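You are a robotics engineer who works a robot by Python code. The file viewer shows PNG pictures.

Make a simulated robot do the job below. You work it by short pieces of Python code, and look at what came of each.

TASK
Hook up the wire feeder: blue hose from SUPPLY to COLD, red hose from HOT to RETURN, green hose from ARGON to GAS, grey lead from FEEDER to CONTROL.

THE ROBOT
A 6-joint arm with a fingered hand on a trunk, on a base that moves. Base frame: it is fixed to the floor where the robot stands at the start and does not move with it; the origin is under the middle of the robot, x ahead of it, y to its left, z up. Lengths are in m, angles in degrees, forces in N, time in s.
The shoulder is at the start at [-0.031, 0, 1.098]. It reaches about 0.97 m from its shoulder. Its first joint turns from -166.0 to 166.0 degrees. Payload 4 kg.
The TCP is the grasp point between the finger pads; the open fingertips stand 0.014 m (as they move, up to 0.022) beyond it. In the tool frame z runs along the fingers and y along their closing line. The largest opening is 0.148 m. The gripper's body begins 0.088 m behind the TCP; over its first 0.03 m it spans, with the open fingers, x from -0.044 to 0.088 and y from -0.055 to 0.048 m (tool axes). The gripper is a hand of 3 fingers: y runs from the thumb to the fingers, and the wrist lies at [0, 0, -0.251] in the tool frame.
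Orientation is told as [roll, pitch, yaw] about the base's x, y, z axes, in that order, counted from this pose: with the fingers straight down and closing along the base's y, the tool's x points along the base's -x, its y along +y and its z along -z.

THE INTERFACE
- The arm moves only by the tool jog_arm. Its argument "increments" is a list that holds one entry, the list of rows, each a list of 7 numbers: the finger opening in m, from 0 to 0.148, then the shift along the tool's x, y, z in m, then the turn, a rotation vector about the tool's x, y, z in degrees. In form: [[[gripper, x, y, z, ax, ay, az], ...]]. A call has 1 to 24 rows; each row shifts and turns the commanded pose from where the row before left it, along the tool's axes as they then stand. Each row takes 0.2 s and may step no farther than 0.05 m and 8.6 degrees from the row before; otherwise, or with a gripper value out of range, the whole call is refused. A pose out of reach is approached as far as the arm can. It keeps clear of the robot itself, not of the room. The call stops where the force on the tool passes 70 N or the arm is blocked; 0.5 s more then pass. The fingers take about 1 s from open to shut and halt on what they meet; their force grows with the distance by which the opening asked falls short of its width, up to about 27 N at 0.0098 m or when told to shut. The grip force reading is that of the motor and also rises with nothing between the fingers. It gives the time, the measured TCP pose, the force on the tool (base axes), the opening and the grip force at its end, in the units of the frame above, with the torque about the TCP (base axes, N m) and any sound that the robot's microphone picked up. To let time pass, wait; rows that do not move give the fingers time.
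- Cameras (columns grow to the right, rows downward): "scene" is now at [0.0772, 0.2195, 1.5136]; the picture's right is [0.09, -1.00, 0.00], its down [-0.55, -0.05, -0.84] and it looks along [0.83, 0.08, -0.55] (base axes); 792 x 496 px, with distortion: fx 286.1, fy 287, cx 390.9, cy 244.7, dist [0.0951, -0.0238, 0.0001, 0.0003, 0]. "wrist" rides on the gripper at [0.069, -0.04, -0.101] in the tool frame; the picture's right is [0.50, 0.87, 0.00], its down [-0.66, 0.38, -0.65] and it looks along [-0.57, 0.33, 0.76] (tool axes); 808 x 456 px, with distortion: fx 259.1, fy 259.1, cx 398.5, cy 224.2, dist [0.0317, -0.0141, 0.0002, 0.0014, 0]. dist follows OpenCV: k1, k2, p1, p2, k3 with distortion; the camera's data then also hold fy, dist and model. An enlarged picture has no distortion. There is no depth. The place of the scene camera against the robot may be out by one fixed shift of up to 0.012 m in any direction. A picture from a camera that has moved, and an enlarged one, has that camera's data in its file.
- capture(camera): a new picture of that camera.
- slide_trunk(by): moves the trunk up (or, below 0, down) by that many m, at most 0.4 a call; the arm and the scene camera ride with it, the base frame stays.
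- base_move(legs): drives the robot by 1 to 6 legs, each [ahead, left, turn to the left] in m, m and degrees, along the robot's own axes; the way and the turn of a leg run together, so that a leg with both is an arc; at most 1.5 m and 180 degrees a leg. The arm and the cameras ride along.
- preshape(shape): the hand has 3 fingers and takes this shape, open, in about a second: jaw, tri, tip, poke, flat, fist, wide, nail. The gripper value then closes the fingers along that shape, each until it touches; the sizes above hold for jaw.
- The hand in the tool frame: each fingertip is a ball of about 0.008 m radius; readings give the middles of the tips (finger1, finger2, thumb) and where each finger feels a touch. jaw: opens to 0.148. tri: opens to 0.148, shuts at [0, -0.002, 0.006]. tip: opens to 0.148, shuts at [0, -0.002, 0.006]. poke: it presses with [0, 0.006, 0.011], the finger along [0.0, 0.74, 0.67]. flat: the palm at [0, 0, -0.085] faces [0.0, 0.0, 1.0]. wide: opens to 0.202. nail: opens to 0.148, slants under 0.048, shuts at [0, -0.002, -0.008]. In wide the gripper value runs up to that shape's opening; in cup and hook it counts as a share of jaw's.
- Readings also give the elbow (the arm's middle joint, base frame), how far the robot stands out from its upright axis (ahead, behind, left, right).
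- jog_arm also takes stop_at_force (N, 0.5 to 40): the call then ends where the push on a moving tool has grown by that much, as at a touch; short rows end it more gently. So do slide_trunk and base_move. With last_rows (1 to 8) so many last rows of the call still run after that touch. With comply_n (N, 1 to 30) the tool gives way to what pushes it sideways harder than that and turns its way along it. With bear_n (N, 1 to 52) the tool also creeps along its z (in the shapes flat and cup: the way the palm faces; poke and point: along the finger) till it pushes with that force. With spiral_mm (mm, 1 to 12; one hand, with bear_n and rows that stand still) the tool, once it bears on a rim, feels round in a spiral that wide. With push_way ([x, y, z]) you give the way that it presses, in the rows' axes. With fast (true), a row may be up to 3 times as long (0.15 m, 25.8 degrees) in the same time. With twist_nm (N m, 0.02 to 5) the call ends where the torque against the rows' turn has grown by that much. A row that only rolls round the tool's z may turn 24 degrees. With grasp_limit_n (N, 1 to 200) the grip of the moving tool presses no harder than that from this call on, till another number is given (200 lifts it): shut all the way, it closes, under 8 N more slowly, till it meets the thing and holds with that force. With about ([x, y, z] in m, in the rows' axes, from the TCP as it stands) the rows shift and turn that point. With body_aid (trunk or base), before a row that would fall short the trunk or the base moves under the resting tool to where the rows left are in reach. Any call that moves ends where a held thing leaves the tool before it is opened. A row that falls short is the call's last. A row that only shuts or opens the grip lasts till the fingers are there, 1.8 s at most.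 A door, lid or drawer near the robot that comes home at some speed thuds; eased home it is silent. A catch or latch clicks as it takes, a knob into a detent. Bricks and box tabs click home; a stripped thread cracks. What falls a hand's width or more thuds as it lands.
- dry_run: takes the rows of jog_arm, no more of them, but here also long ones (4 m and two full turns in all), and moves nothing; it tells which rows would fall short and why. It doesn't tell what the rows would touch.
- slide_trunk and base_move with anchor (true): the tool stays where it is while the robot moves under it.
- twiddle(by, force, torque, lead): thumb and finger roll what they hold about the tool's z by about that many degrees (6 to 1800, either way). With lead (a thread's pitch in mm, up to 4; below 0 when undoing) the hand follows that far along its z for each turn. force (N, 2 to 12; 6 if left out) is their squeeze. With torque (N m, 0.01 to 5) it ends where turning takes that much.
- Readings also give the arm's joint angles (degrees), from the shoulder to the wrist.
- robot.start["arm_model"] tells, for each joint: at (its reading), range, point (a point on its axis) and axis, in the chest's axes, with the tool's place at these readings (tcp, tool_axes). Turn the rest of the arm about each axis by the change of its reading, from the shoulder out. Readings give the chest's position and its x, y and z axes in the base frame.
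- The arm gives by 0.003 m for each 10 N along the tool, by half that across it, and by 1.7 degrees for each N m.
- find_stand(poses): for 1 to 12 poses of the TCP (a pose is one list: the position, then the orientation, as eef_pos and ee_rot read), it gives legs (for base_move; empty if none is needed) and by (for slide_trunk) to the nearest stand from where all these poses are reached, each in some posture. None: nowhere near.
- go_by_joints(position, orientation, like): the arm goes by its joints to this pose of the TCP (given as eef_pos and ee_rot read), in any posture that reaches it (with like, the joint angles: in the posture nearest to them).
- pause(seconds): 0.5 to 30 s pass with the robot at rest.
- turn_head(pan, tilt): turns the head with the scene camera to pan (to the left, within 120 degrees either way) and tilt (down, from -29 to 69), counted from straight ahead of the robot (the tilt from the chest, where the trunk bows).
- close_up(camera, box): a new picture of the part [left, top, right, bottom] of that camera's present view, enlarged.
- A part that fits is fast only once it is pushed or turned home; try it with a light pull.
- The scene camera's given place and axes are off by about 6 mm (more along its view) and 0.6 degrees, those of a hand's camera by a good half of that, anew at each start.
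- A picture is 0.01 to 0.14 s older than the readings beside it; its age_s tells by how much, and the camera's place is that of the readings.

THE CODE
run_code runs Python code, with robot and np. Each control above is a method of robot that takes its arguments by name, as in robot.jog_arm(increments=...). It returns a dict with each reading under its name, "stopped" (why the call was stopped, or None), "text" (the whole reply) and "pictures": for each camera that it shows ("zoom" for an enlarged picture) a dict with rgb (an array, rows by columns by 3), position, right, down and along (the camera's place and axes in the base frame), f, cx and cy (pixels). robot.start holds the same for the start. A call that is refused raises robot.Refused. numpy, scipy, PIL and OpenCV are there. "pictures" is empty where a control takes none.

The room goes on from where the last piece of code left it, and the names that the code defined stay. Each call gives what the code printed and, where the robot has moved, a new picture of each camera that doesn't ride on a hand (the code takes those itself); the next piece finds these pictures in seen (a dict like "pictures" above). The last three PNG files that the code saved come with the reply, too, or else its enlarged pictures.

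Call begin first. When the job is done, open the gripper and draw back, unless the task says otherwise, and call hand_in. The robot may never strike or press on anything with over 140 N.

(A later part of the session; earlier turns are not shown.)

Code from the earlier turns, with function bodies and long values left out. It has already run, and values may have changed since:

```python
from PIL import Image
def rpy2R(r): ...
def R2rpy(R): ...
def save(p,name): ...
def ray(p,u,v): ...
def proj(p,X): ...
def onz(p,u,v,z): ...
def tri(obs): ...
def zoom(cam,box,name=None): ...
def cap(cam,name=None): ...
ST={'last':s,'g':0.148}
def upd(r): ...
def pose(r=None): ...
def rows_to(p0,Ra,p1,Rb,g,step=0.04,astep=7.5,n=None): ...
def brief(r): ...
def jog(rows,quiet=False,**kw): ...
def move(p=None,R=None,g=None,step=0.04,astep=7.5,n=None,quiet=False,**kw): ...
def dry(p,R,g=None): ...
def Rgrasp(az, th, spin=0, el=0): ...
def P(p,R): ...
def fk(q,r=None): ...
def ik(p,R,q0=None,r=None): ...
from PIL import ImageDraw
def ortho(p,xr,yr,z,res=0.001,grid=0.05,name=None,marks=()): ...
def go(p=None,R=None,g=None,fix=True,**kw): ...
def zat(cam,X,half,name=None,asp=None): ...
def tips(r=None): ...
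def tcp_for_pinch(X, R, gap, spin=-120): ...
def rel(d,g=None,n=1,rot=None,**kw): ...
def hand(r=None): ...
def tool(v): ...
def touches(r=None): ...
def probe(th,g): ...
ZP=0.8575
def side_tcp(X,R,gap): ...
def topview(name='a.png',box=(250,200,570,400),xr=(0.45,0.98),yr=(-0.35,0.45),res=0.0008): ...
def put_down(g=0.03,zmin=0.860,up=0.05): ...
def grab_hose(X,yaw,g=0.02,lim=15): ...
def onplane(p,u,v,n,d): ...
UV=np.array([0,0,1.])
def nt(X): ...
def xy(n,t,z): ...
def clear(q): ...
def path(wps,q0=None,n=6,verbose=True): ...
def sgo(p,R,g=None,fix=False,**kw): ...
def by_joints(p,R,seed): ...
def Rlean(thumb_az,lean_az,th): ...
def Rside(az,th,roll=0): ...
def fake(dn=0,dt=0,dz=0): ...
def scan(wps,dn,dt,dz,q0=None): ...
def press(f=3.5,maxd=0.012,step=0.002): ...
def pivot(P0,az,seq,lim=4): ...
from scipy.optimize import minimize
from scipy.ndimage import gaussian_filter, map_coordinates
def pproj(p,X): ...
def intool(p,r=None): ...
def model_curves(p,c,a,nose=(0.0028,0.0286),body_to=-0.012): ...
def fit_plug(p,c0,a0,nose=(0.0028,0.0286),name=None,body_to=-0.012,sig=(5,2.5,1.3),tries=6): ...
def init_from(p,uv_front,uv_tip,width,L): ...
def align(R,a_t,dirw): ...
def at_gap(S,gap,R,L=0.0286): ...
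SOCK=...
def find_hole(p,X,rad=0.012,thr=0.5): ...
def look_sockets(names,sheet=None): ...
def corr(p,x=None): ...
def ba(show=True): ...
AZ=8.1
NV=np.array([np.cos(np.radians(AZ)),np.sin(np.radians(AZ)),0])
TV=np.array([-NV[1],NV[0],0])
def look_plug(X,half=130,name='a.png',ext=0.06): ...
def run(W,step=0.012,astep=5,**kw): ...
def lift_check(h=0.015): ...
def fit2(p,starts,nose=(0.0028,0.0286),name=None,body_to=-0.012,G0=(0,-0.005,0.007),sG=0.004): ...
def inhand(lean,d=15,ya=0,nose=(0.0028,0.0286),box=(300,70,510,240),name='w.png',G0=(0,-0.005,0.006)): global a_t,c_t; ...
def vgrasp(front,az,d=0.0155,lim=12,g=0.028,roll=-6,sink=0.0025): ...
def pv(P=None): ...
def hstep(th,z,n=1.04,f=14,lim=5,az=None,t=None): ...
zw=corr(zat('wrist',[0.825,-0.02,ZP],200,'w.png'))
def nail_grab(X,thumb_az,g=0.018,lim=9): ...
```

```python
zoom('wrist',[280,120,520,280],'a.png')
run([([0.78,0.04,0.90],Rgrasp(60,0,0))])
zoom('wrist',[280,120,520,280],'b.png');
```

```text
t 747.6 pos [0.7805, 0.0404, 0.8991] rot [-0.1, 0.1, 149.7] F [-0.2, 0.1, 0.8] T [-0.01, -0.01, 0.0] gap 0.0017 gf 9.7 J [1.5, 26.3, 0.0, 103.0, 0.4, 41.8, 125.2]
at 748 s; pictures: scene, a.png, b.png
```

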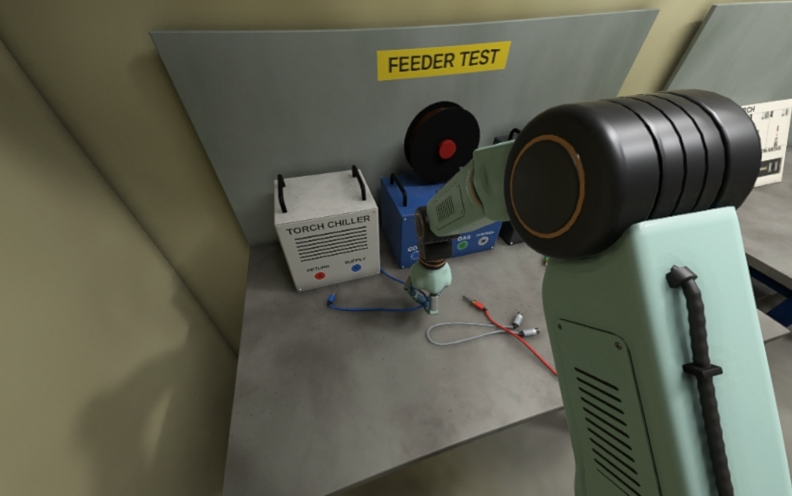

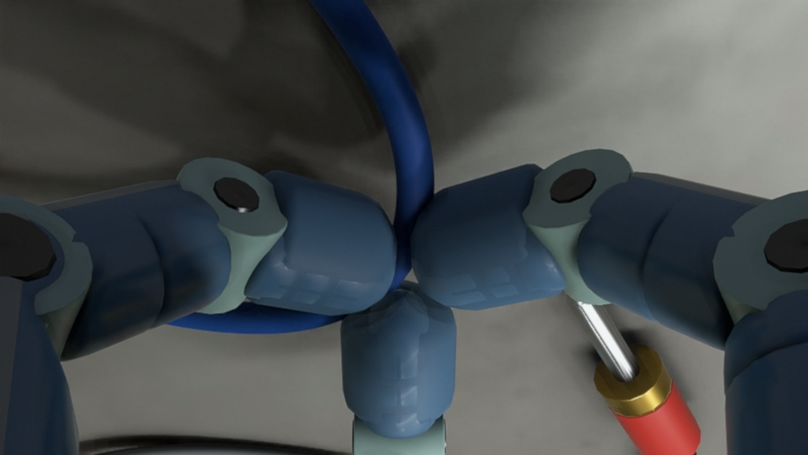

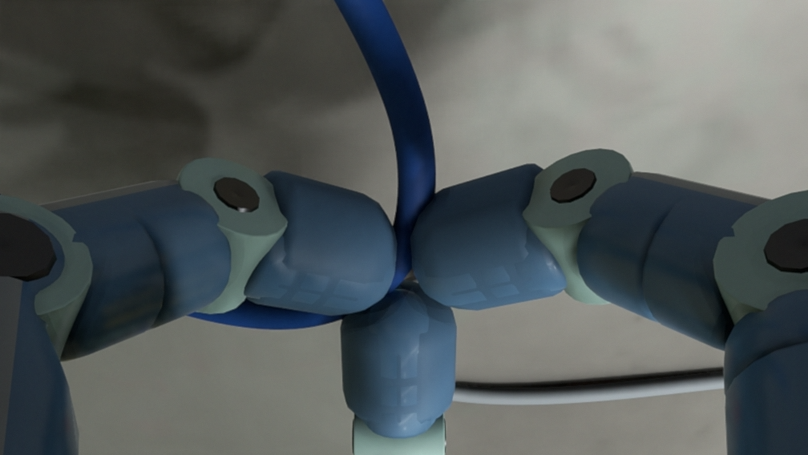

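```python
run([([0.67,0.08,0.91],Rgrasp(42,0,0)),([0.56,0.10,0.89],Rgrasp(38,0,0))])
cap('wrist','w.png');
```

```text
t 752.9 pos [0.5602, 0.1021, 0.89] rot [0.2, -0.3, 127.7] F [-0.2, -0.8, -0.8] T [0.0, -0.02, 0.0] gap 0.0017 gf 8.9 J [-14.4, 7.4, 0.0, 142.1, -5.2, 22.2, 168.2]
at 753 s; pictures: scene, w.png
```

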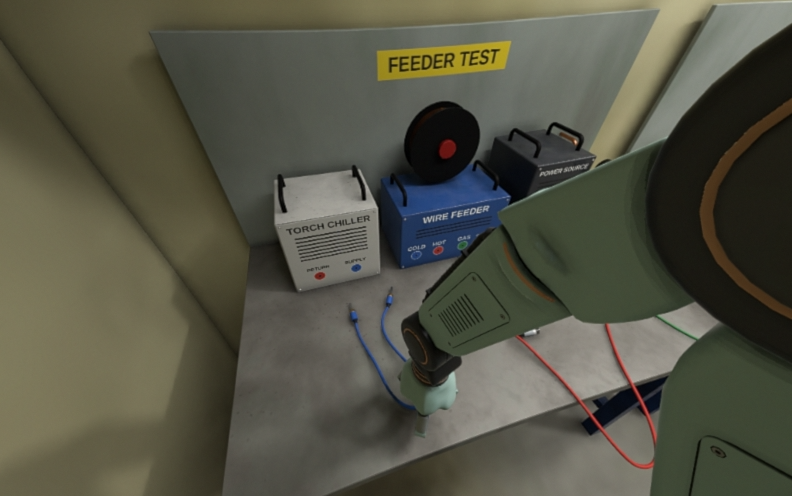

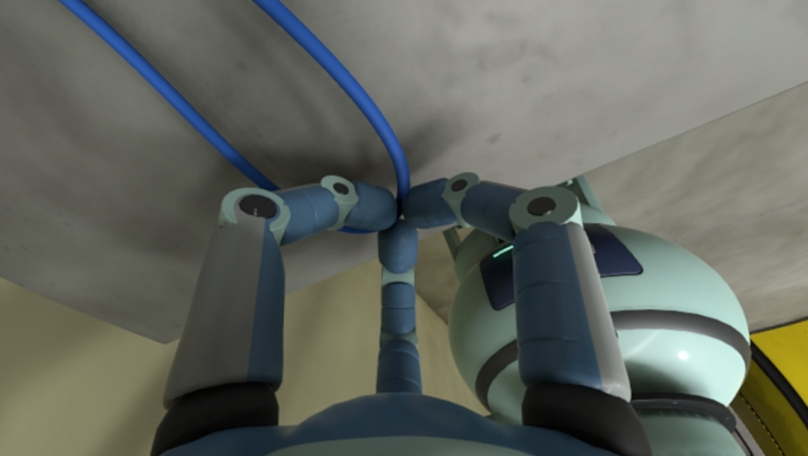

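```python
import time, inspect
print(pose(), ST)
```

```text
(array([0.5602, 0.1021, 0.89  ]), array([[ 0.6115, -0.7912, -0.006 ],
       [-0.7912, -0.6115,  0.002 ],
       [-0.0052,  0.0035, -1.    ]])) {'last': {'stopped': None, 'text': "clock: 752.9\neef_pos: [0.5602, 0.1021, 0.89]\nee_rot: [0.2, -0.3, 127.7]\nft_force: [-0.2, -0.8, -0.8]\nwrist_torque: [0.0, -0.02, 0.0]\nfinger_gap: 0.0017\ngripper_force: 8.9\nshape: nail\nfingertips: [[0.0106, 0.0065, -0.0062], [-0.0086, 0.0046, -0.0062], [0.0006, -0.0098, -0.0066]]\njoint angles: [-14.4, 7.4, 0.0, 142.1, -5.2, 22.2, 168.2]\nelbow: [0.4137, 0.031, 1.4453]\njoints allow a turn about the tool's z of: [0.0, -340.0]\ntrunk travel left (down, up): [-0.25, 0.067]\nrobot x, y, heading: [0.3085, -0.0024, 6.7]\nstands out: [0.36, 0.293, 0.353, 0.26]\nchest position: [0.2479, -0.0101, 1.1023]\nchest axes: [[0.981, 0.1172, -0.1545], [-0.1187, 0.9929, 0.0], [0.1534, 0.0183, 0.988]]\nhead pan, tilt: [-15.1, 42.1]", 'clock': 752.9, 'eef_pos': [0.5602, 0.1021, 0.89], 'ee_rot': [0.2, -0.3, 127.7], 'ft_force': [-0.2, -0.8, -0.8], 'wrist_torque': [0.0, -0.02, 0.0], 'finger_gap': 0.0017, 'gripper_force': 8.9, 'shape': 'nail', 'fingertips': [[0.0106, 0.0065, -0.0062], [-0.0086, 0.0046, -0.0062], [0.0006, -0.0098, -0.0066]], 'joint angles': [-14.4, 7.4, 0.0, 142.1, -5.2, 22.2, 168.2], 'elbow': [0.4137, 0.031, 1.4453], "joints allow a turn about the tool's z of": [0.0, -340.0], 'trunk travel left (down, up)': [-0.25, 0.067], 'robot x, y, heading': [0.3085, -0.0024, 6.7], 'stands out': [0.36, 0.293, 0.353, 0.26], 'chest position': [0.2479, -0.0101, 1.1023], 'chest axes': [[0.981, 0.1172, -0.1545], [-0.1187, 0.9929, 0.0], [0.1534, 0.0183, 0.988]], 'head pan, tilt': [-15.1, 42.1], 'pictures': {}}, 'g': 0.0, 'q': array([-14.3027,   7.2163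,   0.    , 142.4179,  -5.8762,  21.8548, 168.4049])}
at 753 s; pictures: none, as the robot has not moved
```

```python
put_down(0.03,0.848,0.07)
r=robot.preshape(shape='tri'); upd(r); ST['g']=0.148
p,R=pose()
move(p+np.array([-0.05,0,0.10]))
topview('a.png')
```

```text
t 755.9 pos [0.5622, 0.101, 0.8513] rot [-0.2, 0.0, 127.8] F [-0.2, -0.1, 1.6] T [-0.03, -0.01, 0.02] gap 0.0017 gf 9.2 J [-14.0, 14.5, 0.0, 142.7, -8.6, 14.2, 171.3] STOP: stopped in row 11: the force on the tool changed by as much as was asked; the commanded pose now lies on the row's line, as far along as the tool got
t 758.5 pos [0.5631, 0.1024, 0.921] rot [-0.3, 0.0, 127.8] F [0.5, -0.1, -0.8] T [0.0, -0.02, -0.01] gap 0.0303 gf 0.1 J [-14.8, 2.1, 0.0, 141.0, -4.7, 28.1, 167.9]  
t 760.4 pos [0.5145, 0.1047, 1.0227] rot [-0.4, 0.1, 127.7] F [-0.2, 0.1, -0.6] T [-0.02, -0.02, 0.02] gap 0.147 gf 0.1 J [-21.0, -17.7, 0.0, 140.8, -4.3, 48.3, 172.7]
at 760 s; pictures: scene, a.png
```

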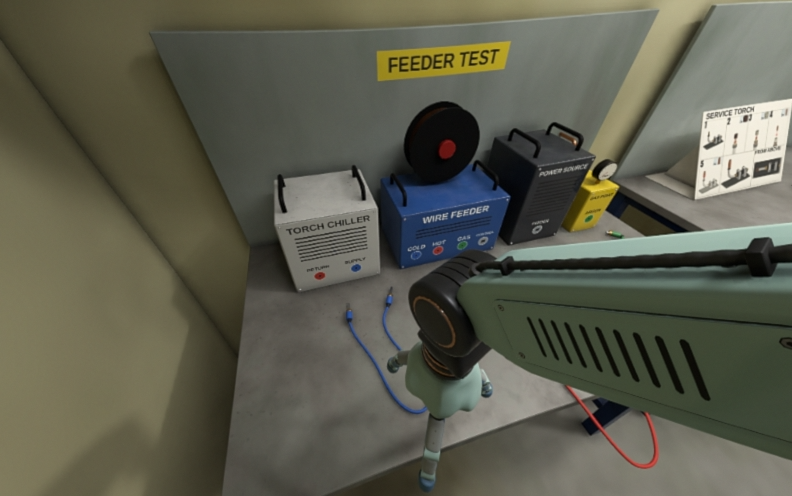

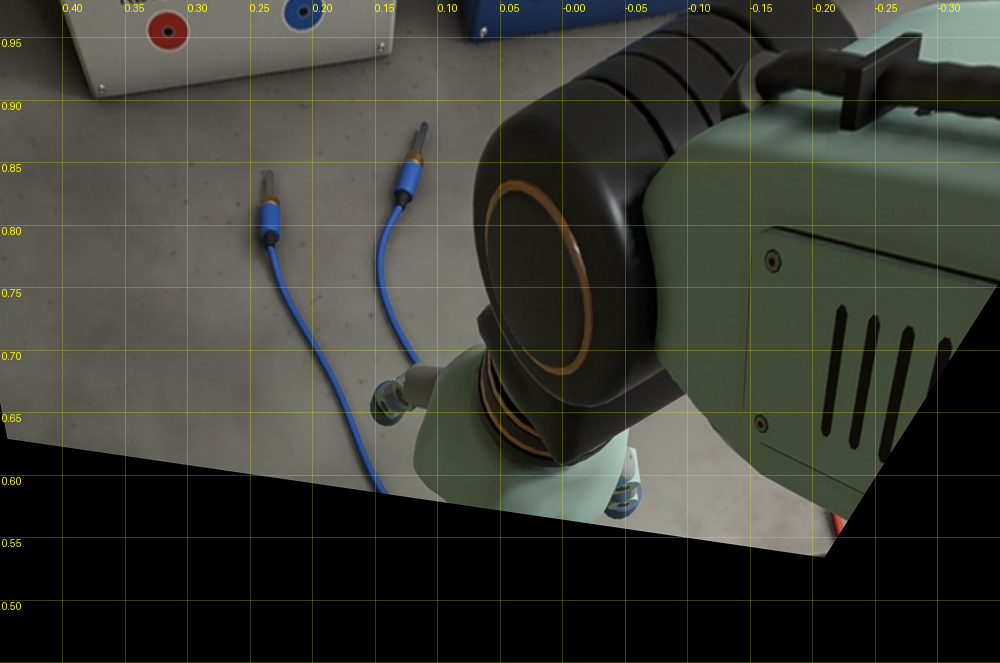

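```python
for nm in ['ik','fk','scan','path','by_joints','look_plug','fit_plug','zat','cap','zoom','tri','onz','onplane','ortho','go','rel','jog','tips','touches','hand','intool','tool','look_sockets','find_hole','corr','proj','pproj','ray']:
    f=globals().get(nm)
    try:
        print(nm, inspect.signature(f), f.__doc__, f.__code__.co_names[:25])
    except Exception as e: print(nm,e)
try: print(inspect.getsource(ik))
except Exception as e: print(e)
print(look_plug([0.81,0.235]))
```

```text
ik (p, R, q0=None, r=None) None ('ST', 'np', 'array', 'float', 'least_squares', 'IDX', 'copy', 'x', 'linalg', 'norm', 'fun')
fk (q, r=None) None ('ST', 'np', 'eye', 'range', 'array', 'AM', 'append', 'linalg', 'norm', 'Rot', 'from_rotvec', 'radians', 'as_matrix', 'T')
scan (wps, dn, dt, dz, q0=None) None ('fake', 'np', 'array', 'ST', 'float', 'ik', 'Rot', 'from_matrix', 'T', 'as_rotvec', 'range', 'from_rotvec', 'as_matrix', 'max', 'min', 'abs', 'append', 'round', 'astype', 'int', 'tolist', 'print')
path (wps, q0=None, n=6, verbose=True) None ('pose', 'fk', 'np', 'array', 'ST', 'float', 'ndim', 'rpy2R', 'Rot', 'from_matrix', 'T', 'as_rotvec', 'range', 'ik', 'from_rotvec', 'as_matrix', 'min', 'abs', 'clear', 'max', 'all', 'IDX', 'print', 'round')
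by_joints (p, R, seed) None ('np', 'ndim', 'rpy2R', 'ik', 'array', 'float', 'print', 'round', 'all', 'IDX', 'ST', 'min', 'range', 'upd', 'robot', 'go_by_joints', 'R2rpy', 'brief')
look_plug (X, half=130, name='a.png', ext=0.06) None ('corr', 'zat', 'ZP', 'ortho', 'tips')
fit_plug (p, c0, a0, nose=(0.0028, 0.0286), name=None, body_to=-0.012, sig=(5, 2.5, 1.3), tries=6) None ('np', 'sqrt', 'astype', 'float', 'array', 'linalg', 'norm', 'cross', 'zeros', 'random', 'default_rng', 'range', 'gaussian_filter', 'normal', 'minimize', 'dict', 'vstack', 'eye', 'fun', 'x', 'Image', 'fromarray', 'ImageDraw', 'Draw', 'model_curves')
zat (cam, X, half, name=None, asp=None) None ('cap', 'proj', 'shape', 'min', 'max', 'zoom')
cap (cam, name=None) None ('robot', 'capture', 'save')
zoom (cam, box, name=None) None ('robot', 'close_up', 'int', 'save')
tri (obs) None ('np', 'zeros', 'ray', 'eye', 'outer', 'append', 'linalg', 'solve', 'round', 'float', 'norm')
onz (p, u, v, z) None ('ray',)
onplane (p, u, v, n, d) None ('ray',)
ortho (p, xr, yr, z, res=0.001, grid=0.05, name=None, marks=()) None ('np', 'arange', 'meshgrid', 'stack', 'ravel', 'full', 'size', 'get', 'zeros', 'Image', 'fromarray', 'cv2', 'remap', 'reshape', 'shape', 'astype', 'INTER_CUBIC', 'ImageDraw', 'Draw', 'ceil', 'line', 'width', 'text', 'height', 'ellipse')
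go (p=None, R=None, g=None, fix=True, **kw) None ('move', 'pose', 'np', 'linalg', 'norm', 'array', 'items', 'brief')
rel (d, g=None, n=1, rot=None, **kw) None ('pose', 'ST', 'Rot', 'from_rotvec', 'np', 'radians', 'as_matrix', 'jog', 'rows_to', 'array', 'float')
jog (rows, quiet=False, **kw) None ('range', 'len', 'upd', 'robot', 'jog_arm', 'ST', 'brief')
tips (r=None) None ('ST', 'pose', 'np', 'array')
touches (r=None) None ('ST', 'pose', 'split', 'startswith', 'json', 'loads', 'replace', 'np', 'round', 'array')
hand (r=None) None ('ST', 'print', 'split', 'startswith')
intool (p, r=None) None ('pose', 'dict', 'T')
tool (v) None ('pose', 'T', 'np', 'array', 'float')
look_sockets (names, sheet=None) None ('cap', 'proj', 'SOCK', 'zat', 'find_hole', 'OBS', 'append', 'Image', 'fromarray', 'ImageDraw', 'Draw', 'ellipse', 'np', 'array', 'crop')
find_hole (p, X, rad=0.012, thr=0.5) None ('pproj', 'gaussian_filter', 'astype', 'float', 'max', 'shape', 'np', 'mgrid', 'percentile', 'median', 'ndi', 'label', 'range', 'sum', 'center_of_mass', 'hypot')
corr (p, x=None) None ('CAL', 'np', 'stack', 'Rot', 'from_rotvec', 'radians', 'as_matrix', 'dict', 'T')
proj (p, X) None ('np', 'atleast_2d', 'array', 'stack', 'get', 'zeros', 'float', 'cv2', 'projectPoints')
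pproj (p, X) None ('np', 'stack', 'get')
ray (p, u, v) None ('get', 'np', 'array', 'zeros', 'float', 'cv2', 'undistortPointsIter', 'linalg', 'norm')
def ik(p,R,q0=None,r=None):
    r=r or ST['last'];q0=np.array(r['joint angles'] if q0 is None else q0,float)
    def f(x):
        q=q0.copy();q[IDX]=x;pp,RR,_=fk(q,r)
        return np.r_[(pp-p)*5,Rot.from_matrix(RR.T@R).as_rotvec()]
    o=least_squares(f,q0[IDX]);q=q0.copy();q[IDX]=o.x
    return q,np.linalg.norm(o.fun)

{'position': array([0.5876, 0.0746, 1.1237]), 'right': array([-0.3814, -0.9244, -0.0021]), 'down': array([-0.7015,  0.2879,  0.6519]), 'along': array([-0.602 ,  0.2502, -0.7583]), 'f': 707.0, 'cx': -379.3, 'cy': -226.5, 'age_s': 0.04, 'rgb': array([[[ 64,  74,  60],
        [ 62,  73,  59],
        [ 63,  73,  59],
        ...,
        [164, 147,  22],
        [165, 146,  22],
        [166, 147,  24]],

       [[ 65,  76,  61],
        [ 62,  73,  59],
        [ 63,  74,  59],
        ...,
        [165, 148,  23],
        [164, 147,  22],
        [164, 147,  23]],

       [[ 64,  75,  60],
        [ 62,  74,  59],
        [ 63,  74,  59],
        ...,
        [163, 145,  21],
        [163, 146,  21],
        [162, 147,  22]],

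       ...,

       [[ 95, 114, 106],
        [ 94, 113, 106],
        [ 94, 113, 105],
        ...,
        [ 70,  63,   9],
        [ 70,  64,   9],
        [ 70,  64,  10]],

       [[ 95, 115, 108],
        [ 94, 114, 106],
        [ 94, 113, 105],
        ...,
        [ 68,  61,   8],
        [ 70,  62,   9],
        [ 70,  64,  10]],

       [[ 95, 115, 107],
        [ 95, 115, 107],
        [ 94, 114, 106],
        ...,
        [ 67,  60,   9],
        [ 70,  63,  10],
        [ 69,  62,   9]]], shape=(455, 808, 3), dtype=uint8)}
at 760 s; pictures: w.png, a.png
```

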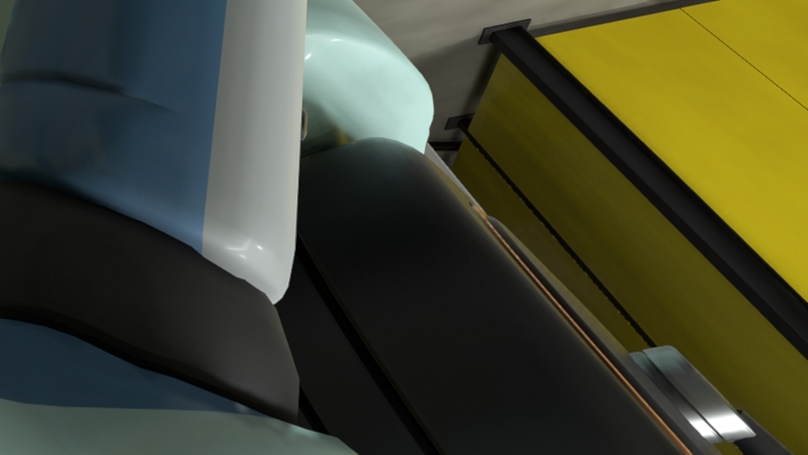

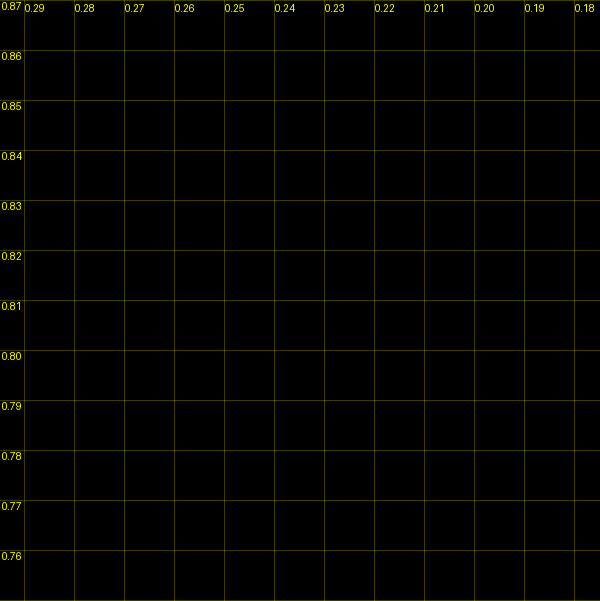

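```python
np.set_printoptions(precision=4,suppress=True)
S=np.array(SOCK['SUPPLY']);print(S,nt(S))
Rg=Rgrasp(2,59,-120);X=np.array([0.802,0.234,ZP])
Tg=tcp_for_pinch(X,Rg,0.022)
Ri=Rgrasp(AZ,59,-120);Ti=tcp_for_pinch(S-NV*0.02,Ri,0.016)
W=[(Tg+[-0.03,0,0.06],Rg),(Tg,Rg),(Ti-NV*0.04,Ri),(Ti,Ri)]
for seed in [[0,20,0,120,0,-40,0],[0,20,0,120,0,-40,120],[0,20,0,120,0,-40,-120],[0,20,0,120,90,40,0],[0,20,0,120,-90,40,0]]:
    print(seed)
    for d in [(0,0,0),(0,0,0.06),(0,0,-0.1),(0,0,-0.2)]:
        scan(W,*d,q0=seed)
```

```text
[0.9274 0.207  0.8992] [0.9473 0.0743 0.8992]
[0, 20, 0, 120, 0, -40, 0]
(0, 0, 0) [[131, 46, -52, 44], [125, 39, -54, 49], [121, 23, -43, 49], [114, 23, -38, 47]] err 0.000 minJ6 38
(0, 0, 0.06) [[129, 41, -57, 51], [121, 36, -59, 54], [119, 20, -49, 53], [111, 20, -44, 51]] err 0.000 minJ6 44
(0, 0, -0.1) [[131, 59, -42, 27], [127, 49, -45, 37], [122, 32, -31, 38], [114, 33, -28, 36]] err 0.000 minJ6 28
(0, 0, -0.2) [[126, 80, -37, 1], [125, 65, -37, 16], [118, 56, -20, 13], [110, 59, -18, 8]] err 0.000 minJ6 18
[0, 20, 0, 120, 0, -40, 120]
(0, 0, 0) [[131, 46, -52, 44], [125, 39, -54, 49], [121, 23, -43, 49], [114, 23, -38, 47]] err 0.000 minJ6 38
(0, 0, 0.06) [[129, 41, -57, 51], [121, 36, -59, 54], [119, 20, -49, 53], [111, 20, -44, 51]] err 0.000 minJ6 44
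(0, 0, -0.1) [[131, 59, -42, 27], [127, 49, -45, 37], [122, 32, -31, 38], [114, 33, -28, 36]] err 0.000 minJ6 28
(0, 0, -0.2) [[126, 80, -37, 1], [125, 65, -37, 16], [118, 56, -20, 13], [110, 59, -18, 8]] err 0.000 minJ6 18
[0, 20, 0, 120, 0, -40, -120]
(0, 0, 0) [[131, 46, -52, -316], [125, 39, -54, -311], [121, 23, -43, -311], [114, 23, -38, -313]] err 0.000 minJ6 38
(0, 0, 0.06) [[129, 41, -57, -309], [121, 36, -59, -306], [119, 20, -49, -307], [111, 20, -44, -309]] err 0.000 minJ6 44
(0, 0, -0.1) [[131, 59, -42, -333], [127, 49, -45, -323], [122, 32, -31, -322], [114, 33, -28, -324]] err 0.000 minJ6 28
(0, 0, -0.2) [[126, 80, -37, -359], [125, 65, -37, -344], [118, 56, -20, -347], [110, 59, -18, -352]] err 0.000 minJ6 18
[0, 20, 0, 120, 90, 40, 0]
(0, 0, 0) [[131, 46, -52, 44], [125, 39, -54, 49], [121, 23, -43, 49], [114, 23, -38, 47]] err 0.000 minJ6 38
(0, 0, 0.06) [[129, 41, -57, 51], [121, 36, -59, 54], [119, 20, -49, 53], [111, 20, -44, 51]] err 0.000 minJ6 44
(0, 0, -0.1) [[131, 59, -42, 27], [127, 49, -45, 37], [122, 32, -31, 38], [114, 33, -28, 36]] err 0.000 minJ6 28
(0, 0, -0.2) [[126, 80, -37, 1], [125, 65, -37, 16], [118, 56, -20, 13], [110, 59, -18, 8]] err 0.000 minJ6 18
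[0, 20, 0, 120, -90, 40, 0]
(0, 0, 0) [[131, 46, -52, 44], [125, 39, -54, 49], [121, 23, -43, 49], [114, 23, -38, 47]] err 0.000 minJ6 38
(0, 0, 0.06) [[129, 41, -57, 51], [121, 36, -59, 54], [119, 20, -49, 53], [111, 20, -44, 51]] err 0.000 minJ6 44
(0, 0, -0.1) [[131, 59, -42, 27], [127, 49, -45, 37], [122, 32, -31, 38], [114, 33, -28, 36]] err 0.000 minJ6 28
(0, 0, -0.2) [[126, 80, -37, 1], [125, 65, -37, 16], [118, 56, -20, 13], [110, 59, -18, 8]] err 0.000 minJ6 18
at 760 s; pictures: none, as the robot has not moved
```

```python
jog([[0.04,0,0,0,0,0,0]]*2)
by_joints(Tg+[-0.04,0,0.14],Rg,[0,20,0,130,46,-52,44])
sgo(Tg+[-0.015,0,0.035],Rg,0.04,fix=True)
zw=look_plug([0.815,0.235],half=130)
```

```text
t 762.9 pos [0.5147, 0.1048, 1.0224] rot [-0.2, 0.0, 127.6] F [-0.3, -0.4, 0.4] T [0.02, -0.03, 0.0] gap 0.0398 gf 0.1 J [-20.9, -17.6, 0.0, 140.7, -4.2, 48.4, 172.5]  
target q [-35.  14.   0. 133.  56. -45.  31.] 0.0
clear 0.171
t 765.8 pos [0.761, 0.234, 1.0094] rot [39.4, 47.9, -129.7] F [1.8, 0.4, -0.7] T [0.04, 0.0, -0.02] gap 0.0401 gf 0.1 J [-34.8, 13.8, 0.0, 133.1, 55.7, -44.7, 31.8]  
t 766.9 pos [0.7867, 0.2337, 0.9029] rot [40.1, 48.3, -129.9] F [-0.6, 0.1, 0.5] T [-0.01, 0.0, -0.01] gap 0.0401 gf 0.0 J [-31.2, 32.2, 0.0, 128.8, 42.8, -53.5, 47.2]
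at 767 s; pictures: scene, w.png, a.png
```

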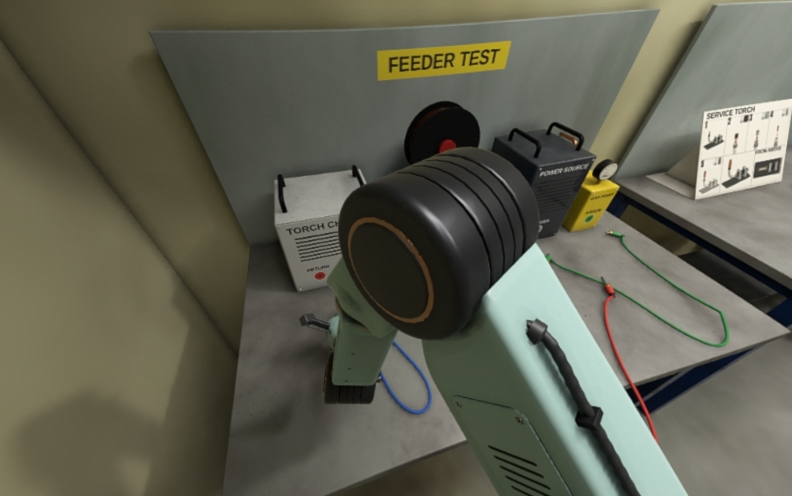

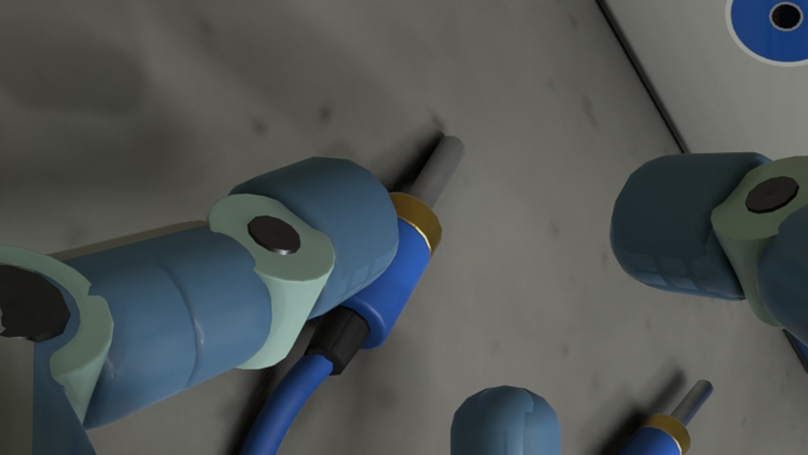

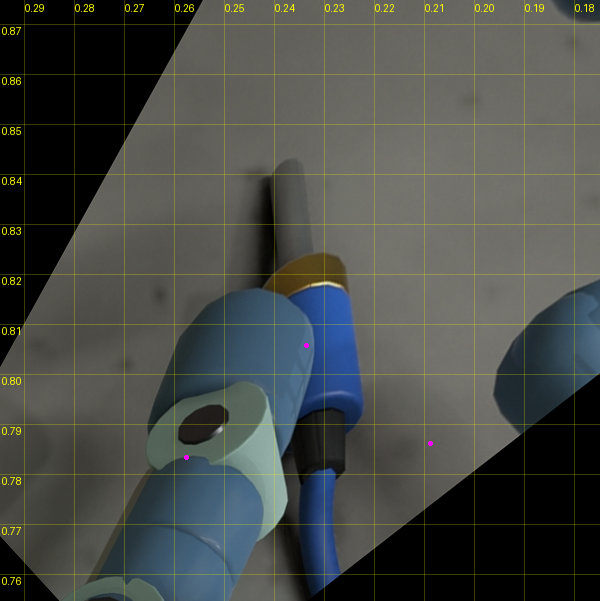

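```python
def fit_lying(zw,front,az,nose=(0.0028,0.0286),name='w.png',body_to=-0.025):
    img=np.sqrt(zw['rgb'].astype(float));GG={sg:[[gaussian_filter(img[...,k],sg,order=o) for o in((0,1),(1,0))] for k in range(3)] for sg in(6,3,1.4)}
    def unpack(x):
        z=np.radians(az+x[2]*2.5);return np.array([front[0]+x[0]*1e-3,front[1]+x[1]*1e-3,ZP+x[3]*0.0004]),np.array([np.cos(z),np.sin(z),0])
    def cost(x,sg):
        G=GG[sg];c,a=unpack(x);U=[];N=[]
        for cv in model_curves(zw,c,a,nose,body_to):
            u=pproj(zw,cv);t=np.gradient(u,axis=0);t/=np.linalg.norm(t,axis=1)[:,None]+1e-9;U.append(u);N.append(np.stack([-t[:,1],t[:,0]],1))
        U=np.vstack(U);N=np.vstack(N);co=[U[:,1],U[:,0]]
        g=sum((map_coordinates(G[k][0],co,order=1)*N[:,0]+map_coordinates(G[k][1],co,order=1)*N[:,1])**2 for k in range(3))
        return -np.mean(g**0.25)*sg**0.5+0.02*x[3]**2
    def opt(x0,sg,n): return minimize(cost,x0,args=(sg,),method='Nelder-Mead',options=dict(initial_simplex=np.vstack([x0,x0+np.eye(4)*sg*0.25]),xatol=0.01,fatol=1e-5,maxfev=n))
    rng=np.random.default_rng(1);C=[rng.normal(size=4)*[3,3,2,0] for _ in range(400)]
    C.sort(key=lambda x:cost(x,6));C=sorted([opt(x,6,100) for x in C[:5]],key=lambda o:o.fun)
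    best=sorted([opt(opt(o.x,3,150).x,1.4,250) for o in C[:3]],key=lambda o:o.fun)[0]
    c,a=unpack(best.x)
    im=Image.fromarray(zw['rgb']);dr=ImageDraw.Draw(im)
    for cv in model_curves(zw,c,a,nose,body_to):
        for u in pproj(zw,cv): dr.ellipse([u[0]-1,u[1]-1,u[0]+1,u[1]+1],fill=(255,0,255))
    im.save(name);A=az+best.x[2]*2.5;print('front',c,'az %.1f'%A,'fit %.2f'%best.fun)
    return c,A
c,A=fit_lying(zw,(0.815,0.2345),5)
```

```text
front [0.8184 0.2352 0.8575] az 7.6 fit -0.75
at 767 s; pictures: w.png
```

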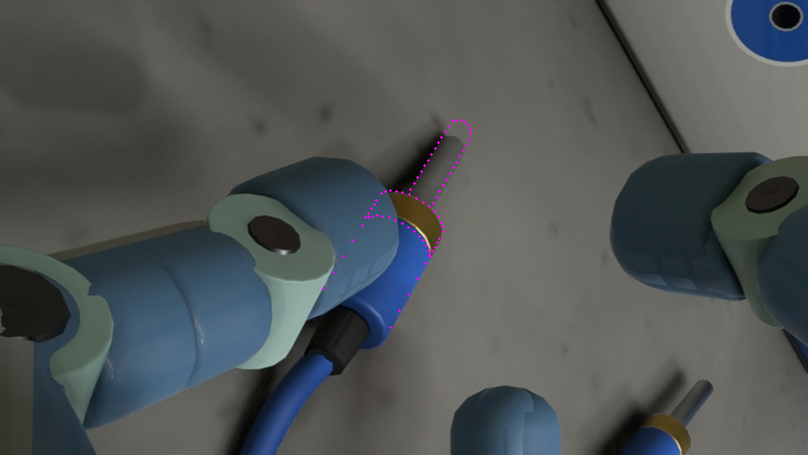

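```python
def lean_down(c,A,back=0.020,g=0.022,th=59,spin=-120,F=8):
    a=np.array([np.cos(np.radians(A)),np.sin(np.radians(A)),0]);R=Rgrasp(A,th,spin)
    T=tcp_for_pinch(np.array([c[0],c[1],0.8585])-back*a,R,g,spin)
    sgo(T+[0,0,0.02],R,g,fix=True)
    r=move(T+[0,0,-0.006],R,g,step=0.003,stop_at_force=4,quiet=True);brief(r)
    for k in range(6):
        r=jog([[g]+tool([0,0,-0.001])+[0,0,0]]+[[g,0,0,0,0,0,0]]*2,quiet=True)
        if r['ft_force'][2]>F: break
    brief(r);hand();print(tips());return r
lean_down(c,7.0)
zw=zoom('wrist',(300,70,510,240),'w.png')
```

```text
t 768.3 pos [0.799, 0.2351, 0.8903] rot [39.9, 48.2, -124.7] F [0.0, 0.4, -0.2] T [-0.03, 0.0, -0.01] gap 0.0202 gf 0.1 J [-27.6, 33.9, 0.0, 128.2, 32.5, -52.5, 49.8]  
t 770.6 pos [0.798, 0.2342, 0.8687] rot [39.9, 48.2, -124.7] F [0.2, 0.0, 1.5] T [0.02, -0.03, -0.02] gap 0.0211 gf 0.0 J [-27.2, 37.2, 0.0, 127.4, 31.2, -54.6, 51.6] STOP: stopped in row 9: the force on the tool changed by as much as was asked; the commanded pose now lies on the row's line, as far along as the tool got
t 773.5 pos [0.798, 0.2343, 0.8684] rot [40.1, 48.4, -124.6] F [0.6, -0.1, 8.5] T [0.01, -0.05, -0.03] gap 0.0221 gf 0.1 J [-27.3, 37.4, 0.0, 127.4, 31.1, -55.0, 51.8]  
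tips [[0.0158, 0.0083, 0.0065], [-0.0161, 0.0103, 0.0052], [0.0005, -0.0179, 0.0046]] touch ['touch: [-, [-0.0232, 0.0084, 0.0104], [-0.0049, -0.0196, 0.0141]]']
[[0.8125 0.2367 0.8805]
 [0.8    0.2175 0.8581]
 [0.7957 0.2499 0.8588]]
at 773 s; pictures: scene, w.png
```

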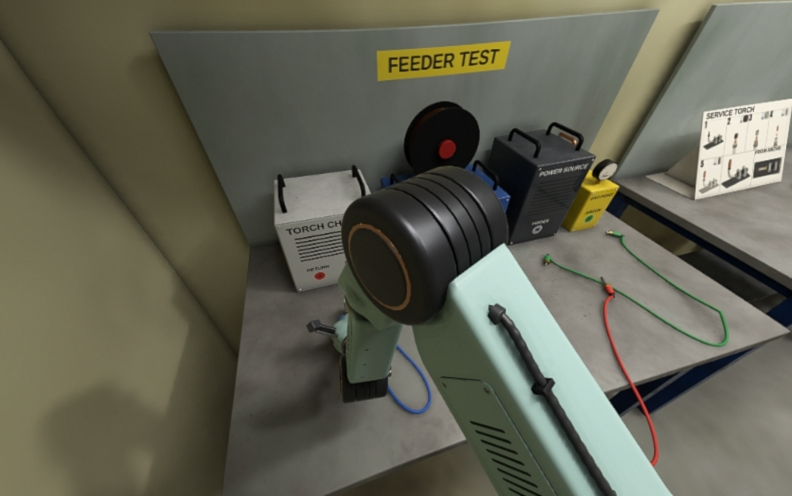

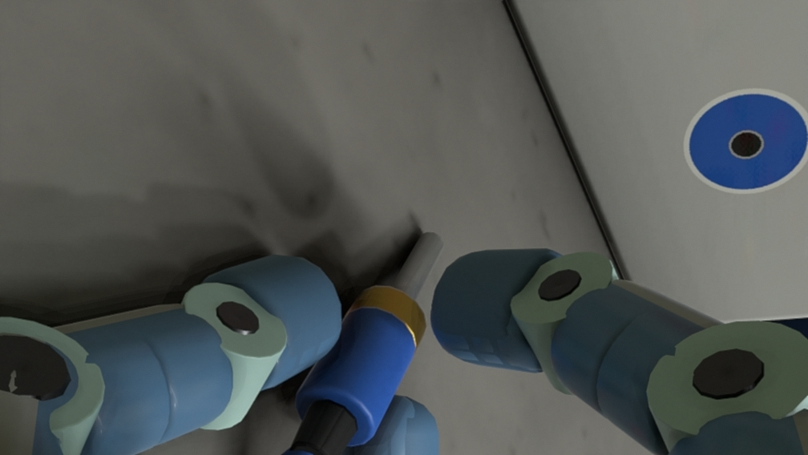

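```python
r=jog([[0.0,0,0,0,0,0,0]]*6,grasp_limit_n=3);hand();print(tips())
r=jog([[0.0]+tool([0,0,0.003])+[0,0,0]]*4);hand()
r=jog([[0.0,0,0,0,0,0,0]]*3,grasp_limit_n=10);hand()
zw=zoom('wrist',(300,70,510,240),'w.png')
```

```text
t 774.8 pos [0.7982, 0.2346, 0.8675] rot [39.8, 48.1, -124.7] F [0.1, 0.4, 4.8] T [0.04, -0.04, -0.03] gap 0.0135 gf 3.6 J [-27.3, 37.5, 0.0, 127.4, 31.1, -54.8, 51.8]  
tips [[0.0096, 0.0046, 0.0058], [-0.0119, 0.0096, 0.0064], [0.0002, -0.0153, 0.0053]] touch ['touch: [[0.0026, 0.0012, 0.0073], [-0.0113, 0.0052, 0.0071], [-0.0038, -0.0131, 0.01]]']
[[0.8084 0.2367 0.8736]
 [0.8026 0.2208 0.8595]
 [0.7973 0.248  0.8584]]
t 776.1 pos [0.7983, 0.2342, 0.8782] rot [39.9, 48.1, -124.7] F [0.5, 0.5, -0.5] T [-0.01, 0.01, -0.02] gap 0.0128 gf 2.9 J [-27.4, 35.7, 0.0, 128.0, 31.7, -53.8, 50.9]  
tips [[0.0079, 0.0046, 0.0059], [-0.0132, 0.0088, 0.0066], [0.0001, -0.0167, 0.0064]] touch ['touch: [[0.0028, 0.0018, 0.0083], [-0.0099, 0.0039, 0.0061], [-0.0033, -0.0099, 0.0044]]']
t 776.8 pos [0.7982, 0.2341, 0.8781] rot [39.9, 48.1, -124.7] F [-0.2, 0.0, 0.0] T [0.0, 0.02, -0.02] gap 0.0123 gf 7.2 J [-27.4, 35.7, 0.0, 128.0, 31.7, -53.8, 50.9]  
tips [[0.0083, 0.0037, 0.0055], [-0.0129, 0.0087, 0.0057], [-0.0002, -0.0154, 0.0064]] touch ['touch: [[0.0024, 0.0016, 0.0068], [-0.0108, 0.0047, 0.0058], [-0.0025, -0.0103, 0.0051]]']
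at 777 s; pictures: scene, w.png
```

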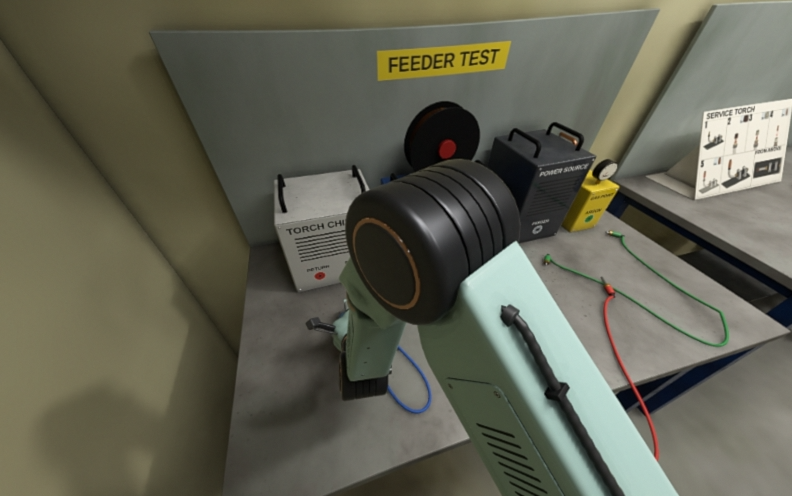

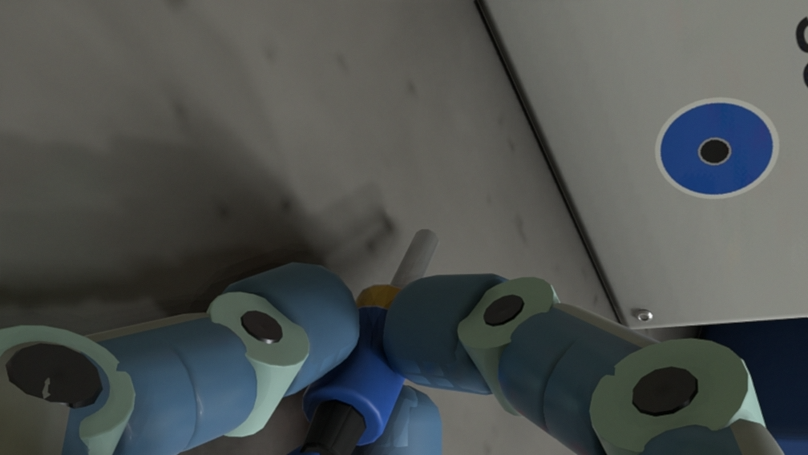

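```python
p,R=pose()
a0=np.array([np.cos(np.radians(7)),np.sin(np.radians(7)),0])
c_t=R.T@(c-np.array([0.7982,0.2346,0.8675]));a_t=R.T@a0
print(c_t,a_t)
def draw_model(zw,c,a,nose=(0.0028,0.0286),name='w.png',pts=()):
    im=Image.fromarray(zw['rgb']);dr=ImageDraw.Draw(im)
    for cv in model_curves(zw,c,a,nose,-0.028):
        for u in pproj(zw,cv): dr.ellipse([u[0]-1,u[1]-1,u[0]+1,u[1]+1],fill=(255,0,255))
    for X in pts:
        u=pproj(zw,np.array([X]))[0];dr.line([u[0]-6,u[1],u[0]+6,u[1]],fill=(255,255,0));dr.line([u[0],u[1]-6,u[0],u[1]+6],fill=(255,255,0))
    im.save(name)
Ri=align(R,a_t,NV)
Ti=at_gap(S,0.015,Ri,0.026)
print(Ti,R2rpy(Ri))
run([(p+[0,0,0.015],R),(Ti-NV*0.02,Ri),(Ti,Ri)],step=0.008)
hand()
zw=corr(zoom('wrist',(320,90,480,210)))
p,R=pose();draw_model(zw,p+R@c_t,R@a_t,(0.0028,0.026),'w.png',[S])
```

```text
[0.0006 0.0024 0.0224] [0.4443 0.2552 0.8588]
[0.8666 0.2002 0.9092] [  39.9   48.1 -123.6]
t 780.9 pos [0.8659, 0.2013, 0.9072] rot [39.8, 48.0, -123.3] F [0.6, 0.5, -0.4] T [0.0, 0.01, 0.03] gap 0.0126 gf 6.7 J [-18.2, 32.8, 0.0, 121.4, 22.7, -43.6, 49.3]  
tips [[0.0083, 0.0037, 0.0055], [-0.0129, 0.0087, 0.0057], [-0.0002, -0.015, 0.006]] touch ['touch: [[0.0027, 0.0012, 0.007], [-0.0101, 0.0041, 0.0057], [-0.002, -0.0099, 0.0048]]']
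at 782 s; pictures: scene, w.png
```

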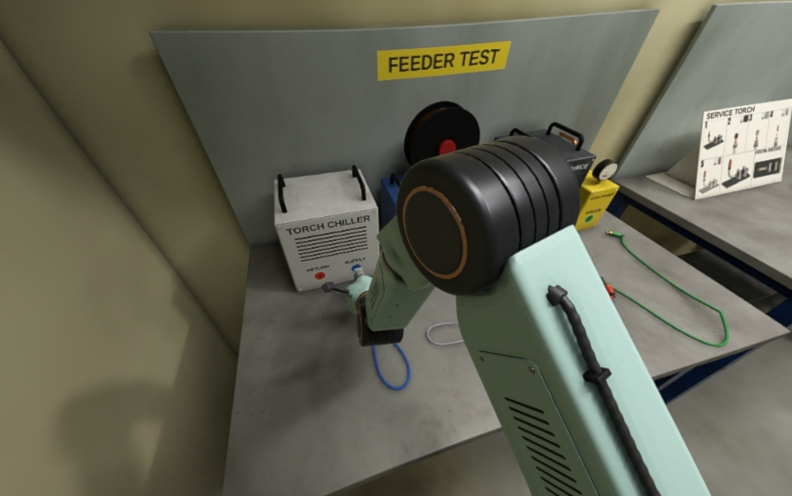

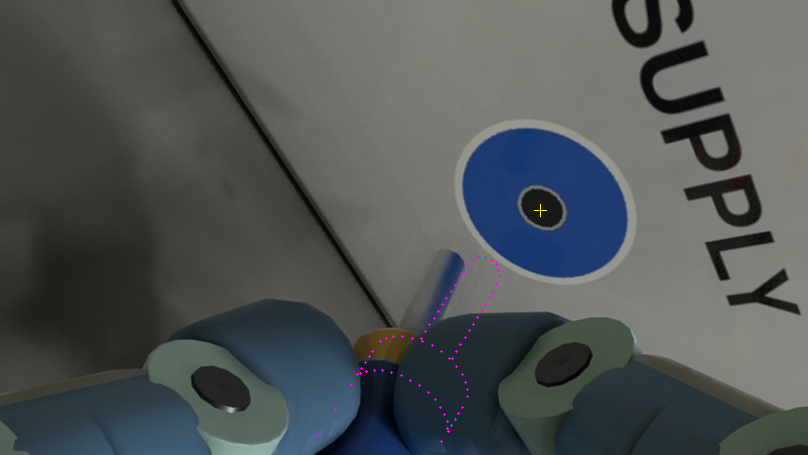

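```python
zs=zat('scene',S-NV*0.02,28,'s.png')
print(zs['f'],pproj(zs,np.array([S])))
zw=corr(zoom('wrist',(360,110,460,180),'w.png'));print(zw['f'],pproj(zw,np.array([S])))
```

```text
4067.2 [[376.4544 180.7265]]
1695.4 [[571.6136 232.2659]]
at 782 s; pictures: s.png, w.png
```

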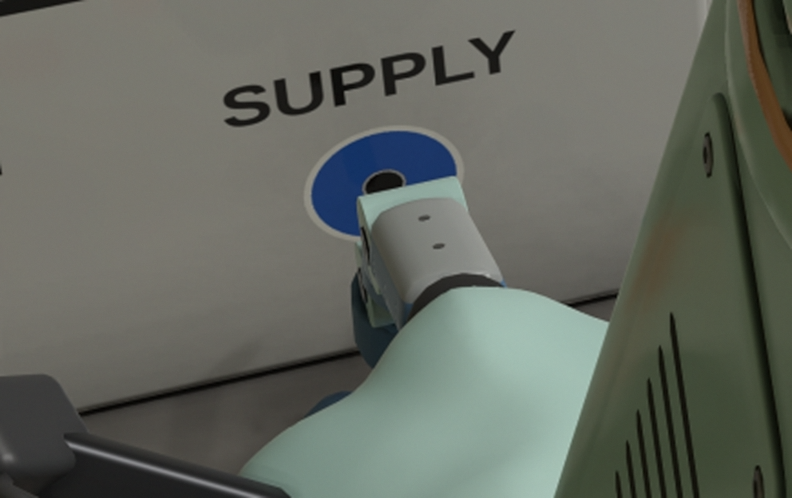

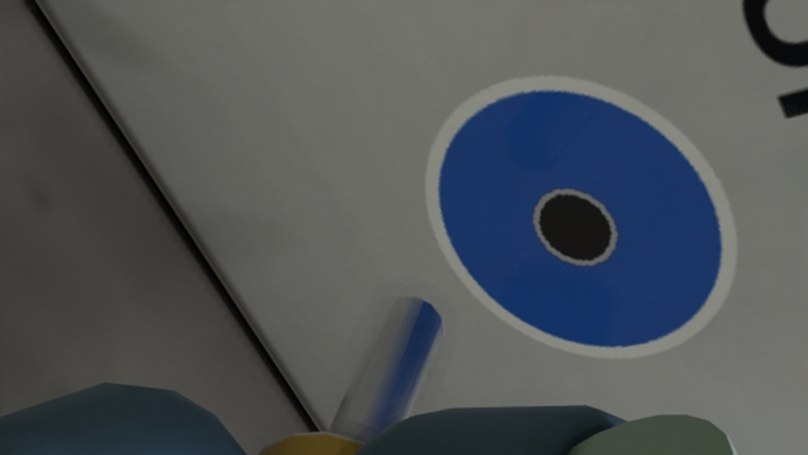

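```python
def sym_plane():
    T=tips();m=(T[1]+T[2])/2;nrm=T[2]-T[1];nrm/=np.linalg.norm(nrm);return m,nrm,T
m,nrm,T=sym_plane();print(nt(T[0]),nt(T[1]),nt(T[2]),nrm)
p,R=pose()
for nr in (nrm,TV):
    P1=onplane(zw,416.5,318,nr,nr@m);P2=onplane(zw,365,432,nr,nr@m)
    ax=(P1-P2)/np.linalg.norm(P1-P2);print(nt(P1),nt(P2),nt(ax),'S',nt(S), 'axis at low tips', nt(P1+ax*((m-P1)@ax)), nt(m))
print(nt(zw['position']), nt(p+R@(c_t+0.026*a_t)))
```

```text
[0.895  0.0783 0.9121] [0.8871 0.0633 0.8984] [0.8868 0.0902 0.8975] [-0.1528  0.9877 -0.0323]
[0.9331 0.077  0.8889] [0.916  0.0769 0.892 ] [ 0.9835  0.0061 -0.1809] S [0.9473 0.0743 0.8992] axis at low tips [0.8868 0.0767 0.8974] [0.8869 0.0768 0.898 ]
[0.9336 0.0768 0.8885] [0.9162 0.0768 0.8918] [ 0.9822 -0.     -0.1878] S [0.9473 0.0743 0.8992] axis at low tips [0.8868 0.0768 0.8974] [0.8869 0.0768 0.898 ]
[0.8182 0.1471 0.9934] [0.9317 0.0757 0.8971]
at 782 s; pictures: none, as the robot has not moved
```

```python
p,R=pose()
P1=onplane(zw,416.5,318,nrm,nrm@m);ax=(P1-m)/np.linalg.norm(P1-m)
tip_t=R.T@(P1-p);a_t=R.T@ax
def aim(S,gap,R=None,off=(0,0),**kw):
    R=align(pose()[1],a_t,NV) if R is None else R
    T=S-NV*gap+TV*off[0]+UV*off[1]-R@tip_t
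    if not path([(T,R)],verbose=False): raise RuntimeError('path')
    return go(T,R,step=0.005,astep=3,**kw)
aim(S,0.008);hand()
def wz(name='w.png',box=(360,110,460,180)):
    zw=corr(zoom('wrist',box));p,R=pose()
    im=Image.fromarray(zw['rgb']);dr=ImageDraw.Draw(im)
    for X,col in((p+R@tip_t,(255,0,255)),(p+R@(tip_t-0.015*a_t),(255,0,255)),(S,(255,255,0))):
        u=pproj(zw,np.array([X]))[0];dr.line([u[0]-4,u[1],u[0]+4,u[1]],fill=col);dr.line([u[0],u[1]-4,u[0],u[1]+4],fill=col);print(np.round(u),end=' ')
    im.save(name);print('tip-S',np.round(nt(p+R@tip_t)-nt(S),4));return zw
zw=wz()
```

```text
t 783.4 pos [0.8679, 0.1988, 0.9089] rot [54.3, 54.5, -112.3] F [-0.4, -0.1, -0.3] T [-0.03, 0.02, 0.0] gap 0.0123 gf 6.8 J [-18.5, 38.3, 0.0, 123.3, 19.3, -61.6, 53.7]  
tips [[0.0083, 0.0037, 0.0055], [-0.0129, 0.0087, 0.0057], [0.0, -0.0157, 0.0055]] touch ['touch: [[0.0018, 0.0013, 0.0066], [-0.0098, 0.0039, 0.0052], [-0.0029, -0.0097, 0.0046]]']
[421. 304.] [378. 401.] [437. 246.] tip-S [-0.0099 -0.0004  0.0009]
at 783 s; pictures: scene, w.png
```

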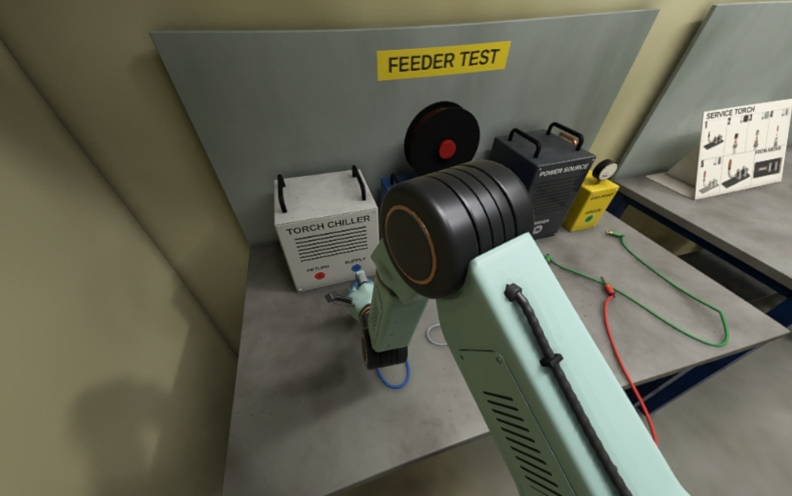

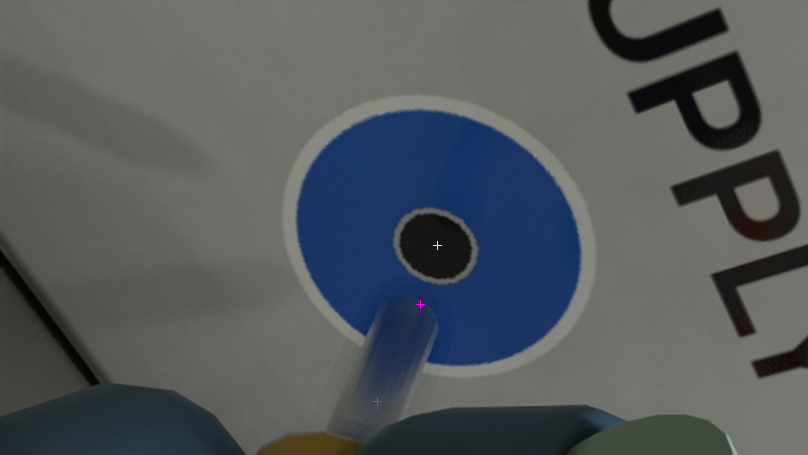

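```python
r=robot.close_up(camera='wrist',box=[360,110,460,180]);print([k for k in r.keys()]);print(r['text'])
print(pose()[0], r['pictures']['zoom']['position'], zw['position'])
```

```text
['stopped', 'text', '6.54 times; it has an f, cx and cy of its own', 'pictures']
6.54 times; it has an f, cx and cy of its own
[0.8679 0.1988 0.9089] [0.7776 0.2548 0.9788] [0.777  0.2553 0.9792]
at 783 s; pictures: 769_zoom.png
```

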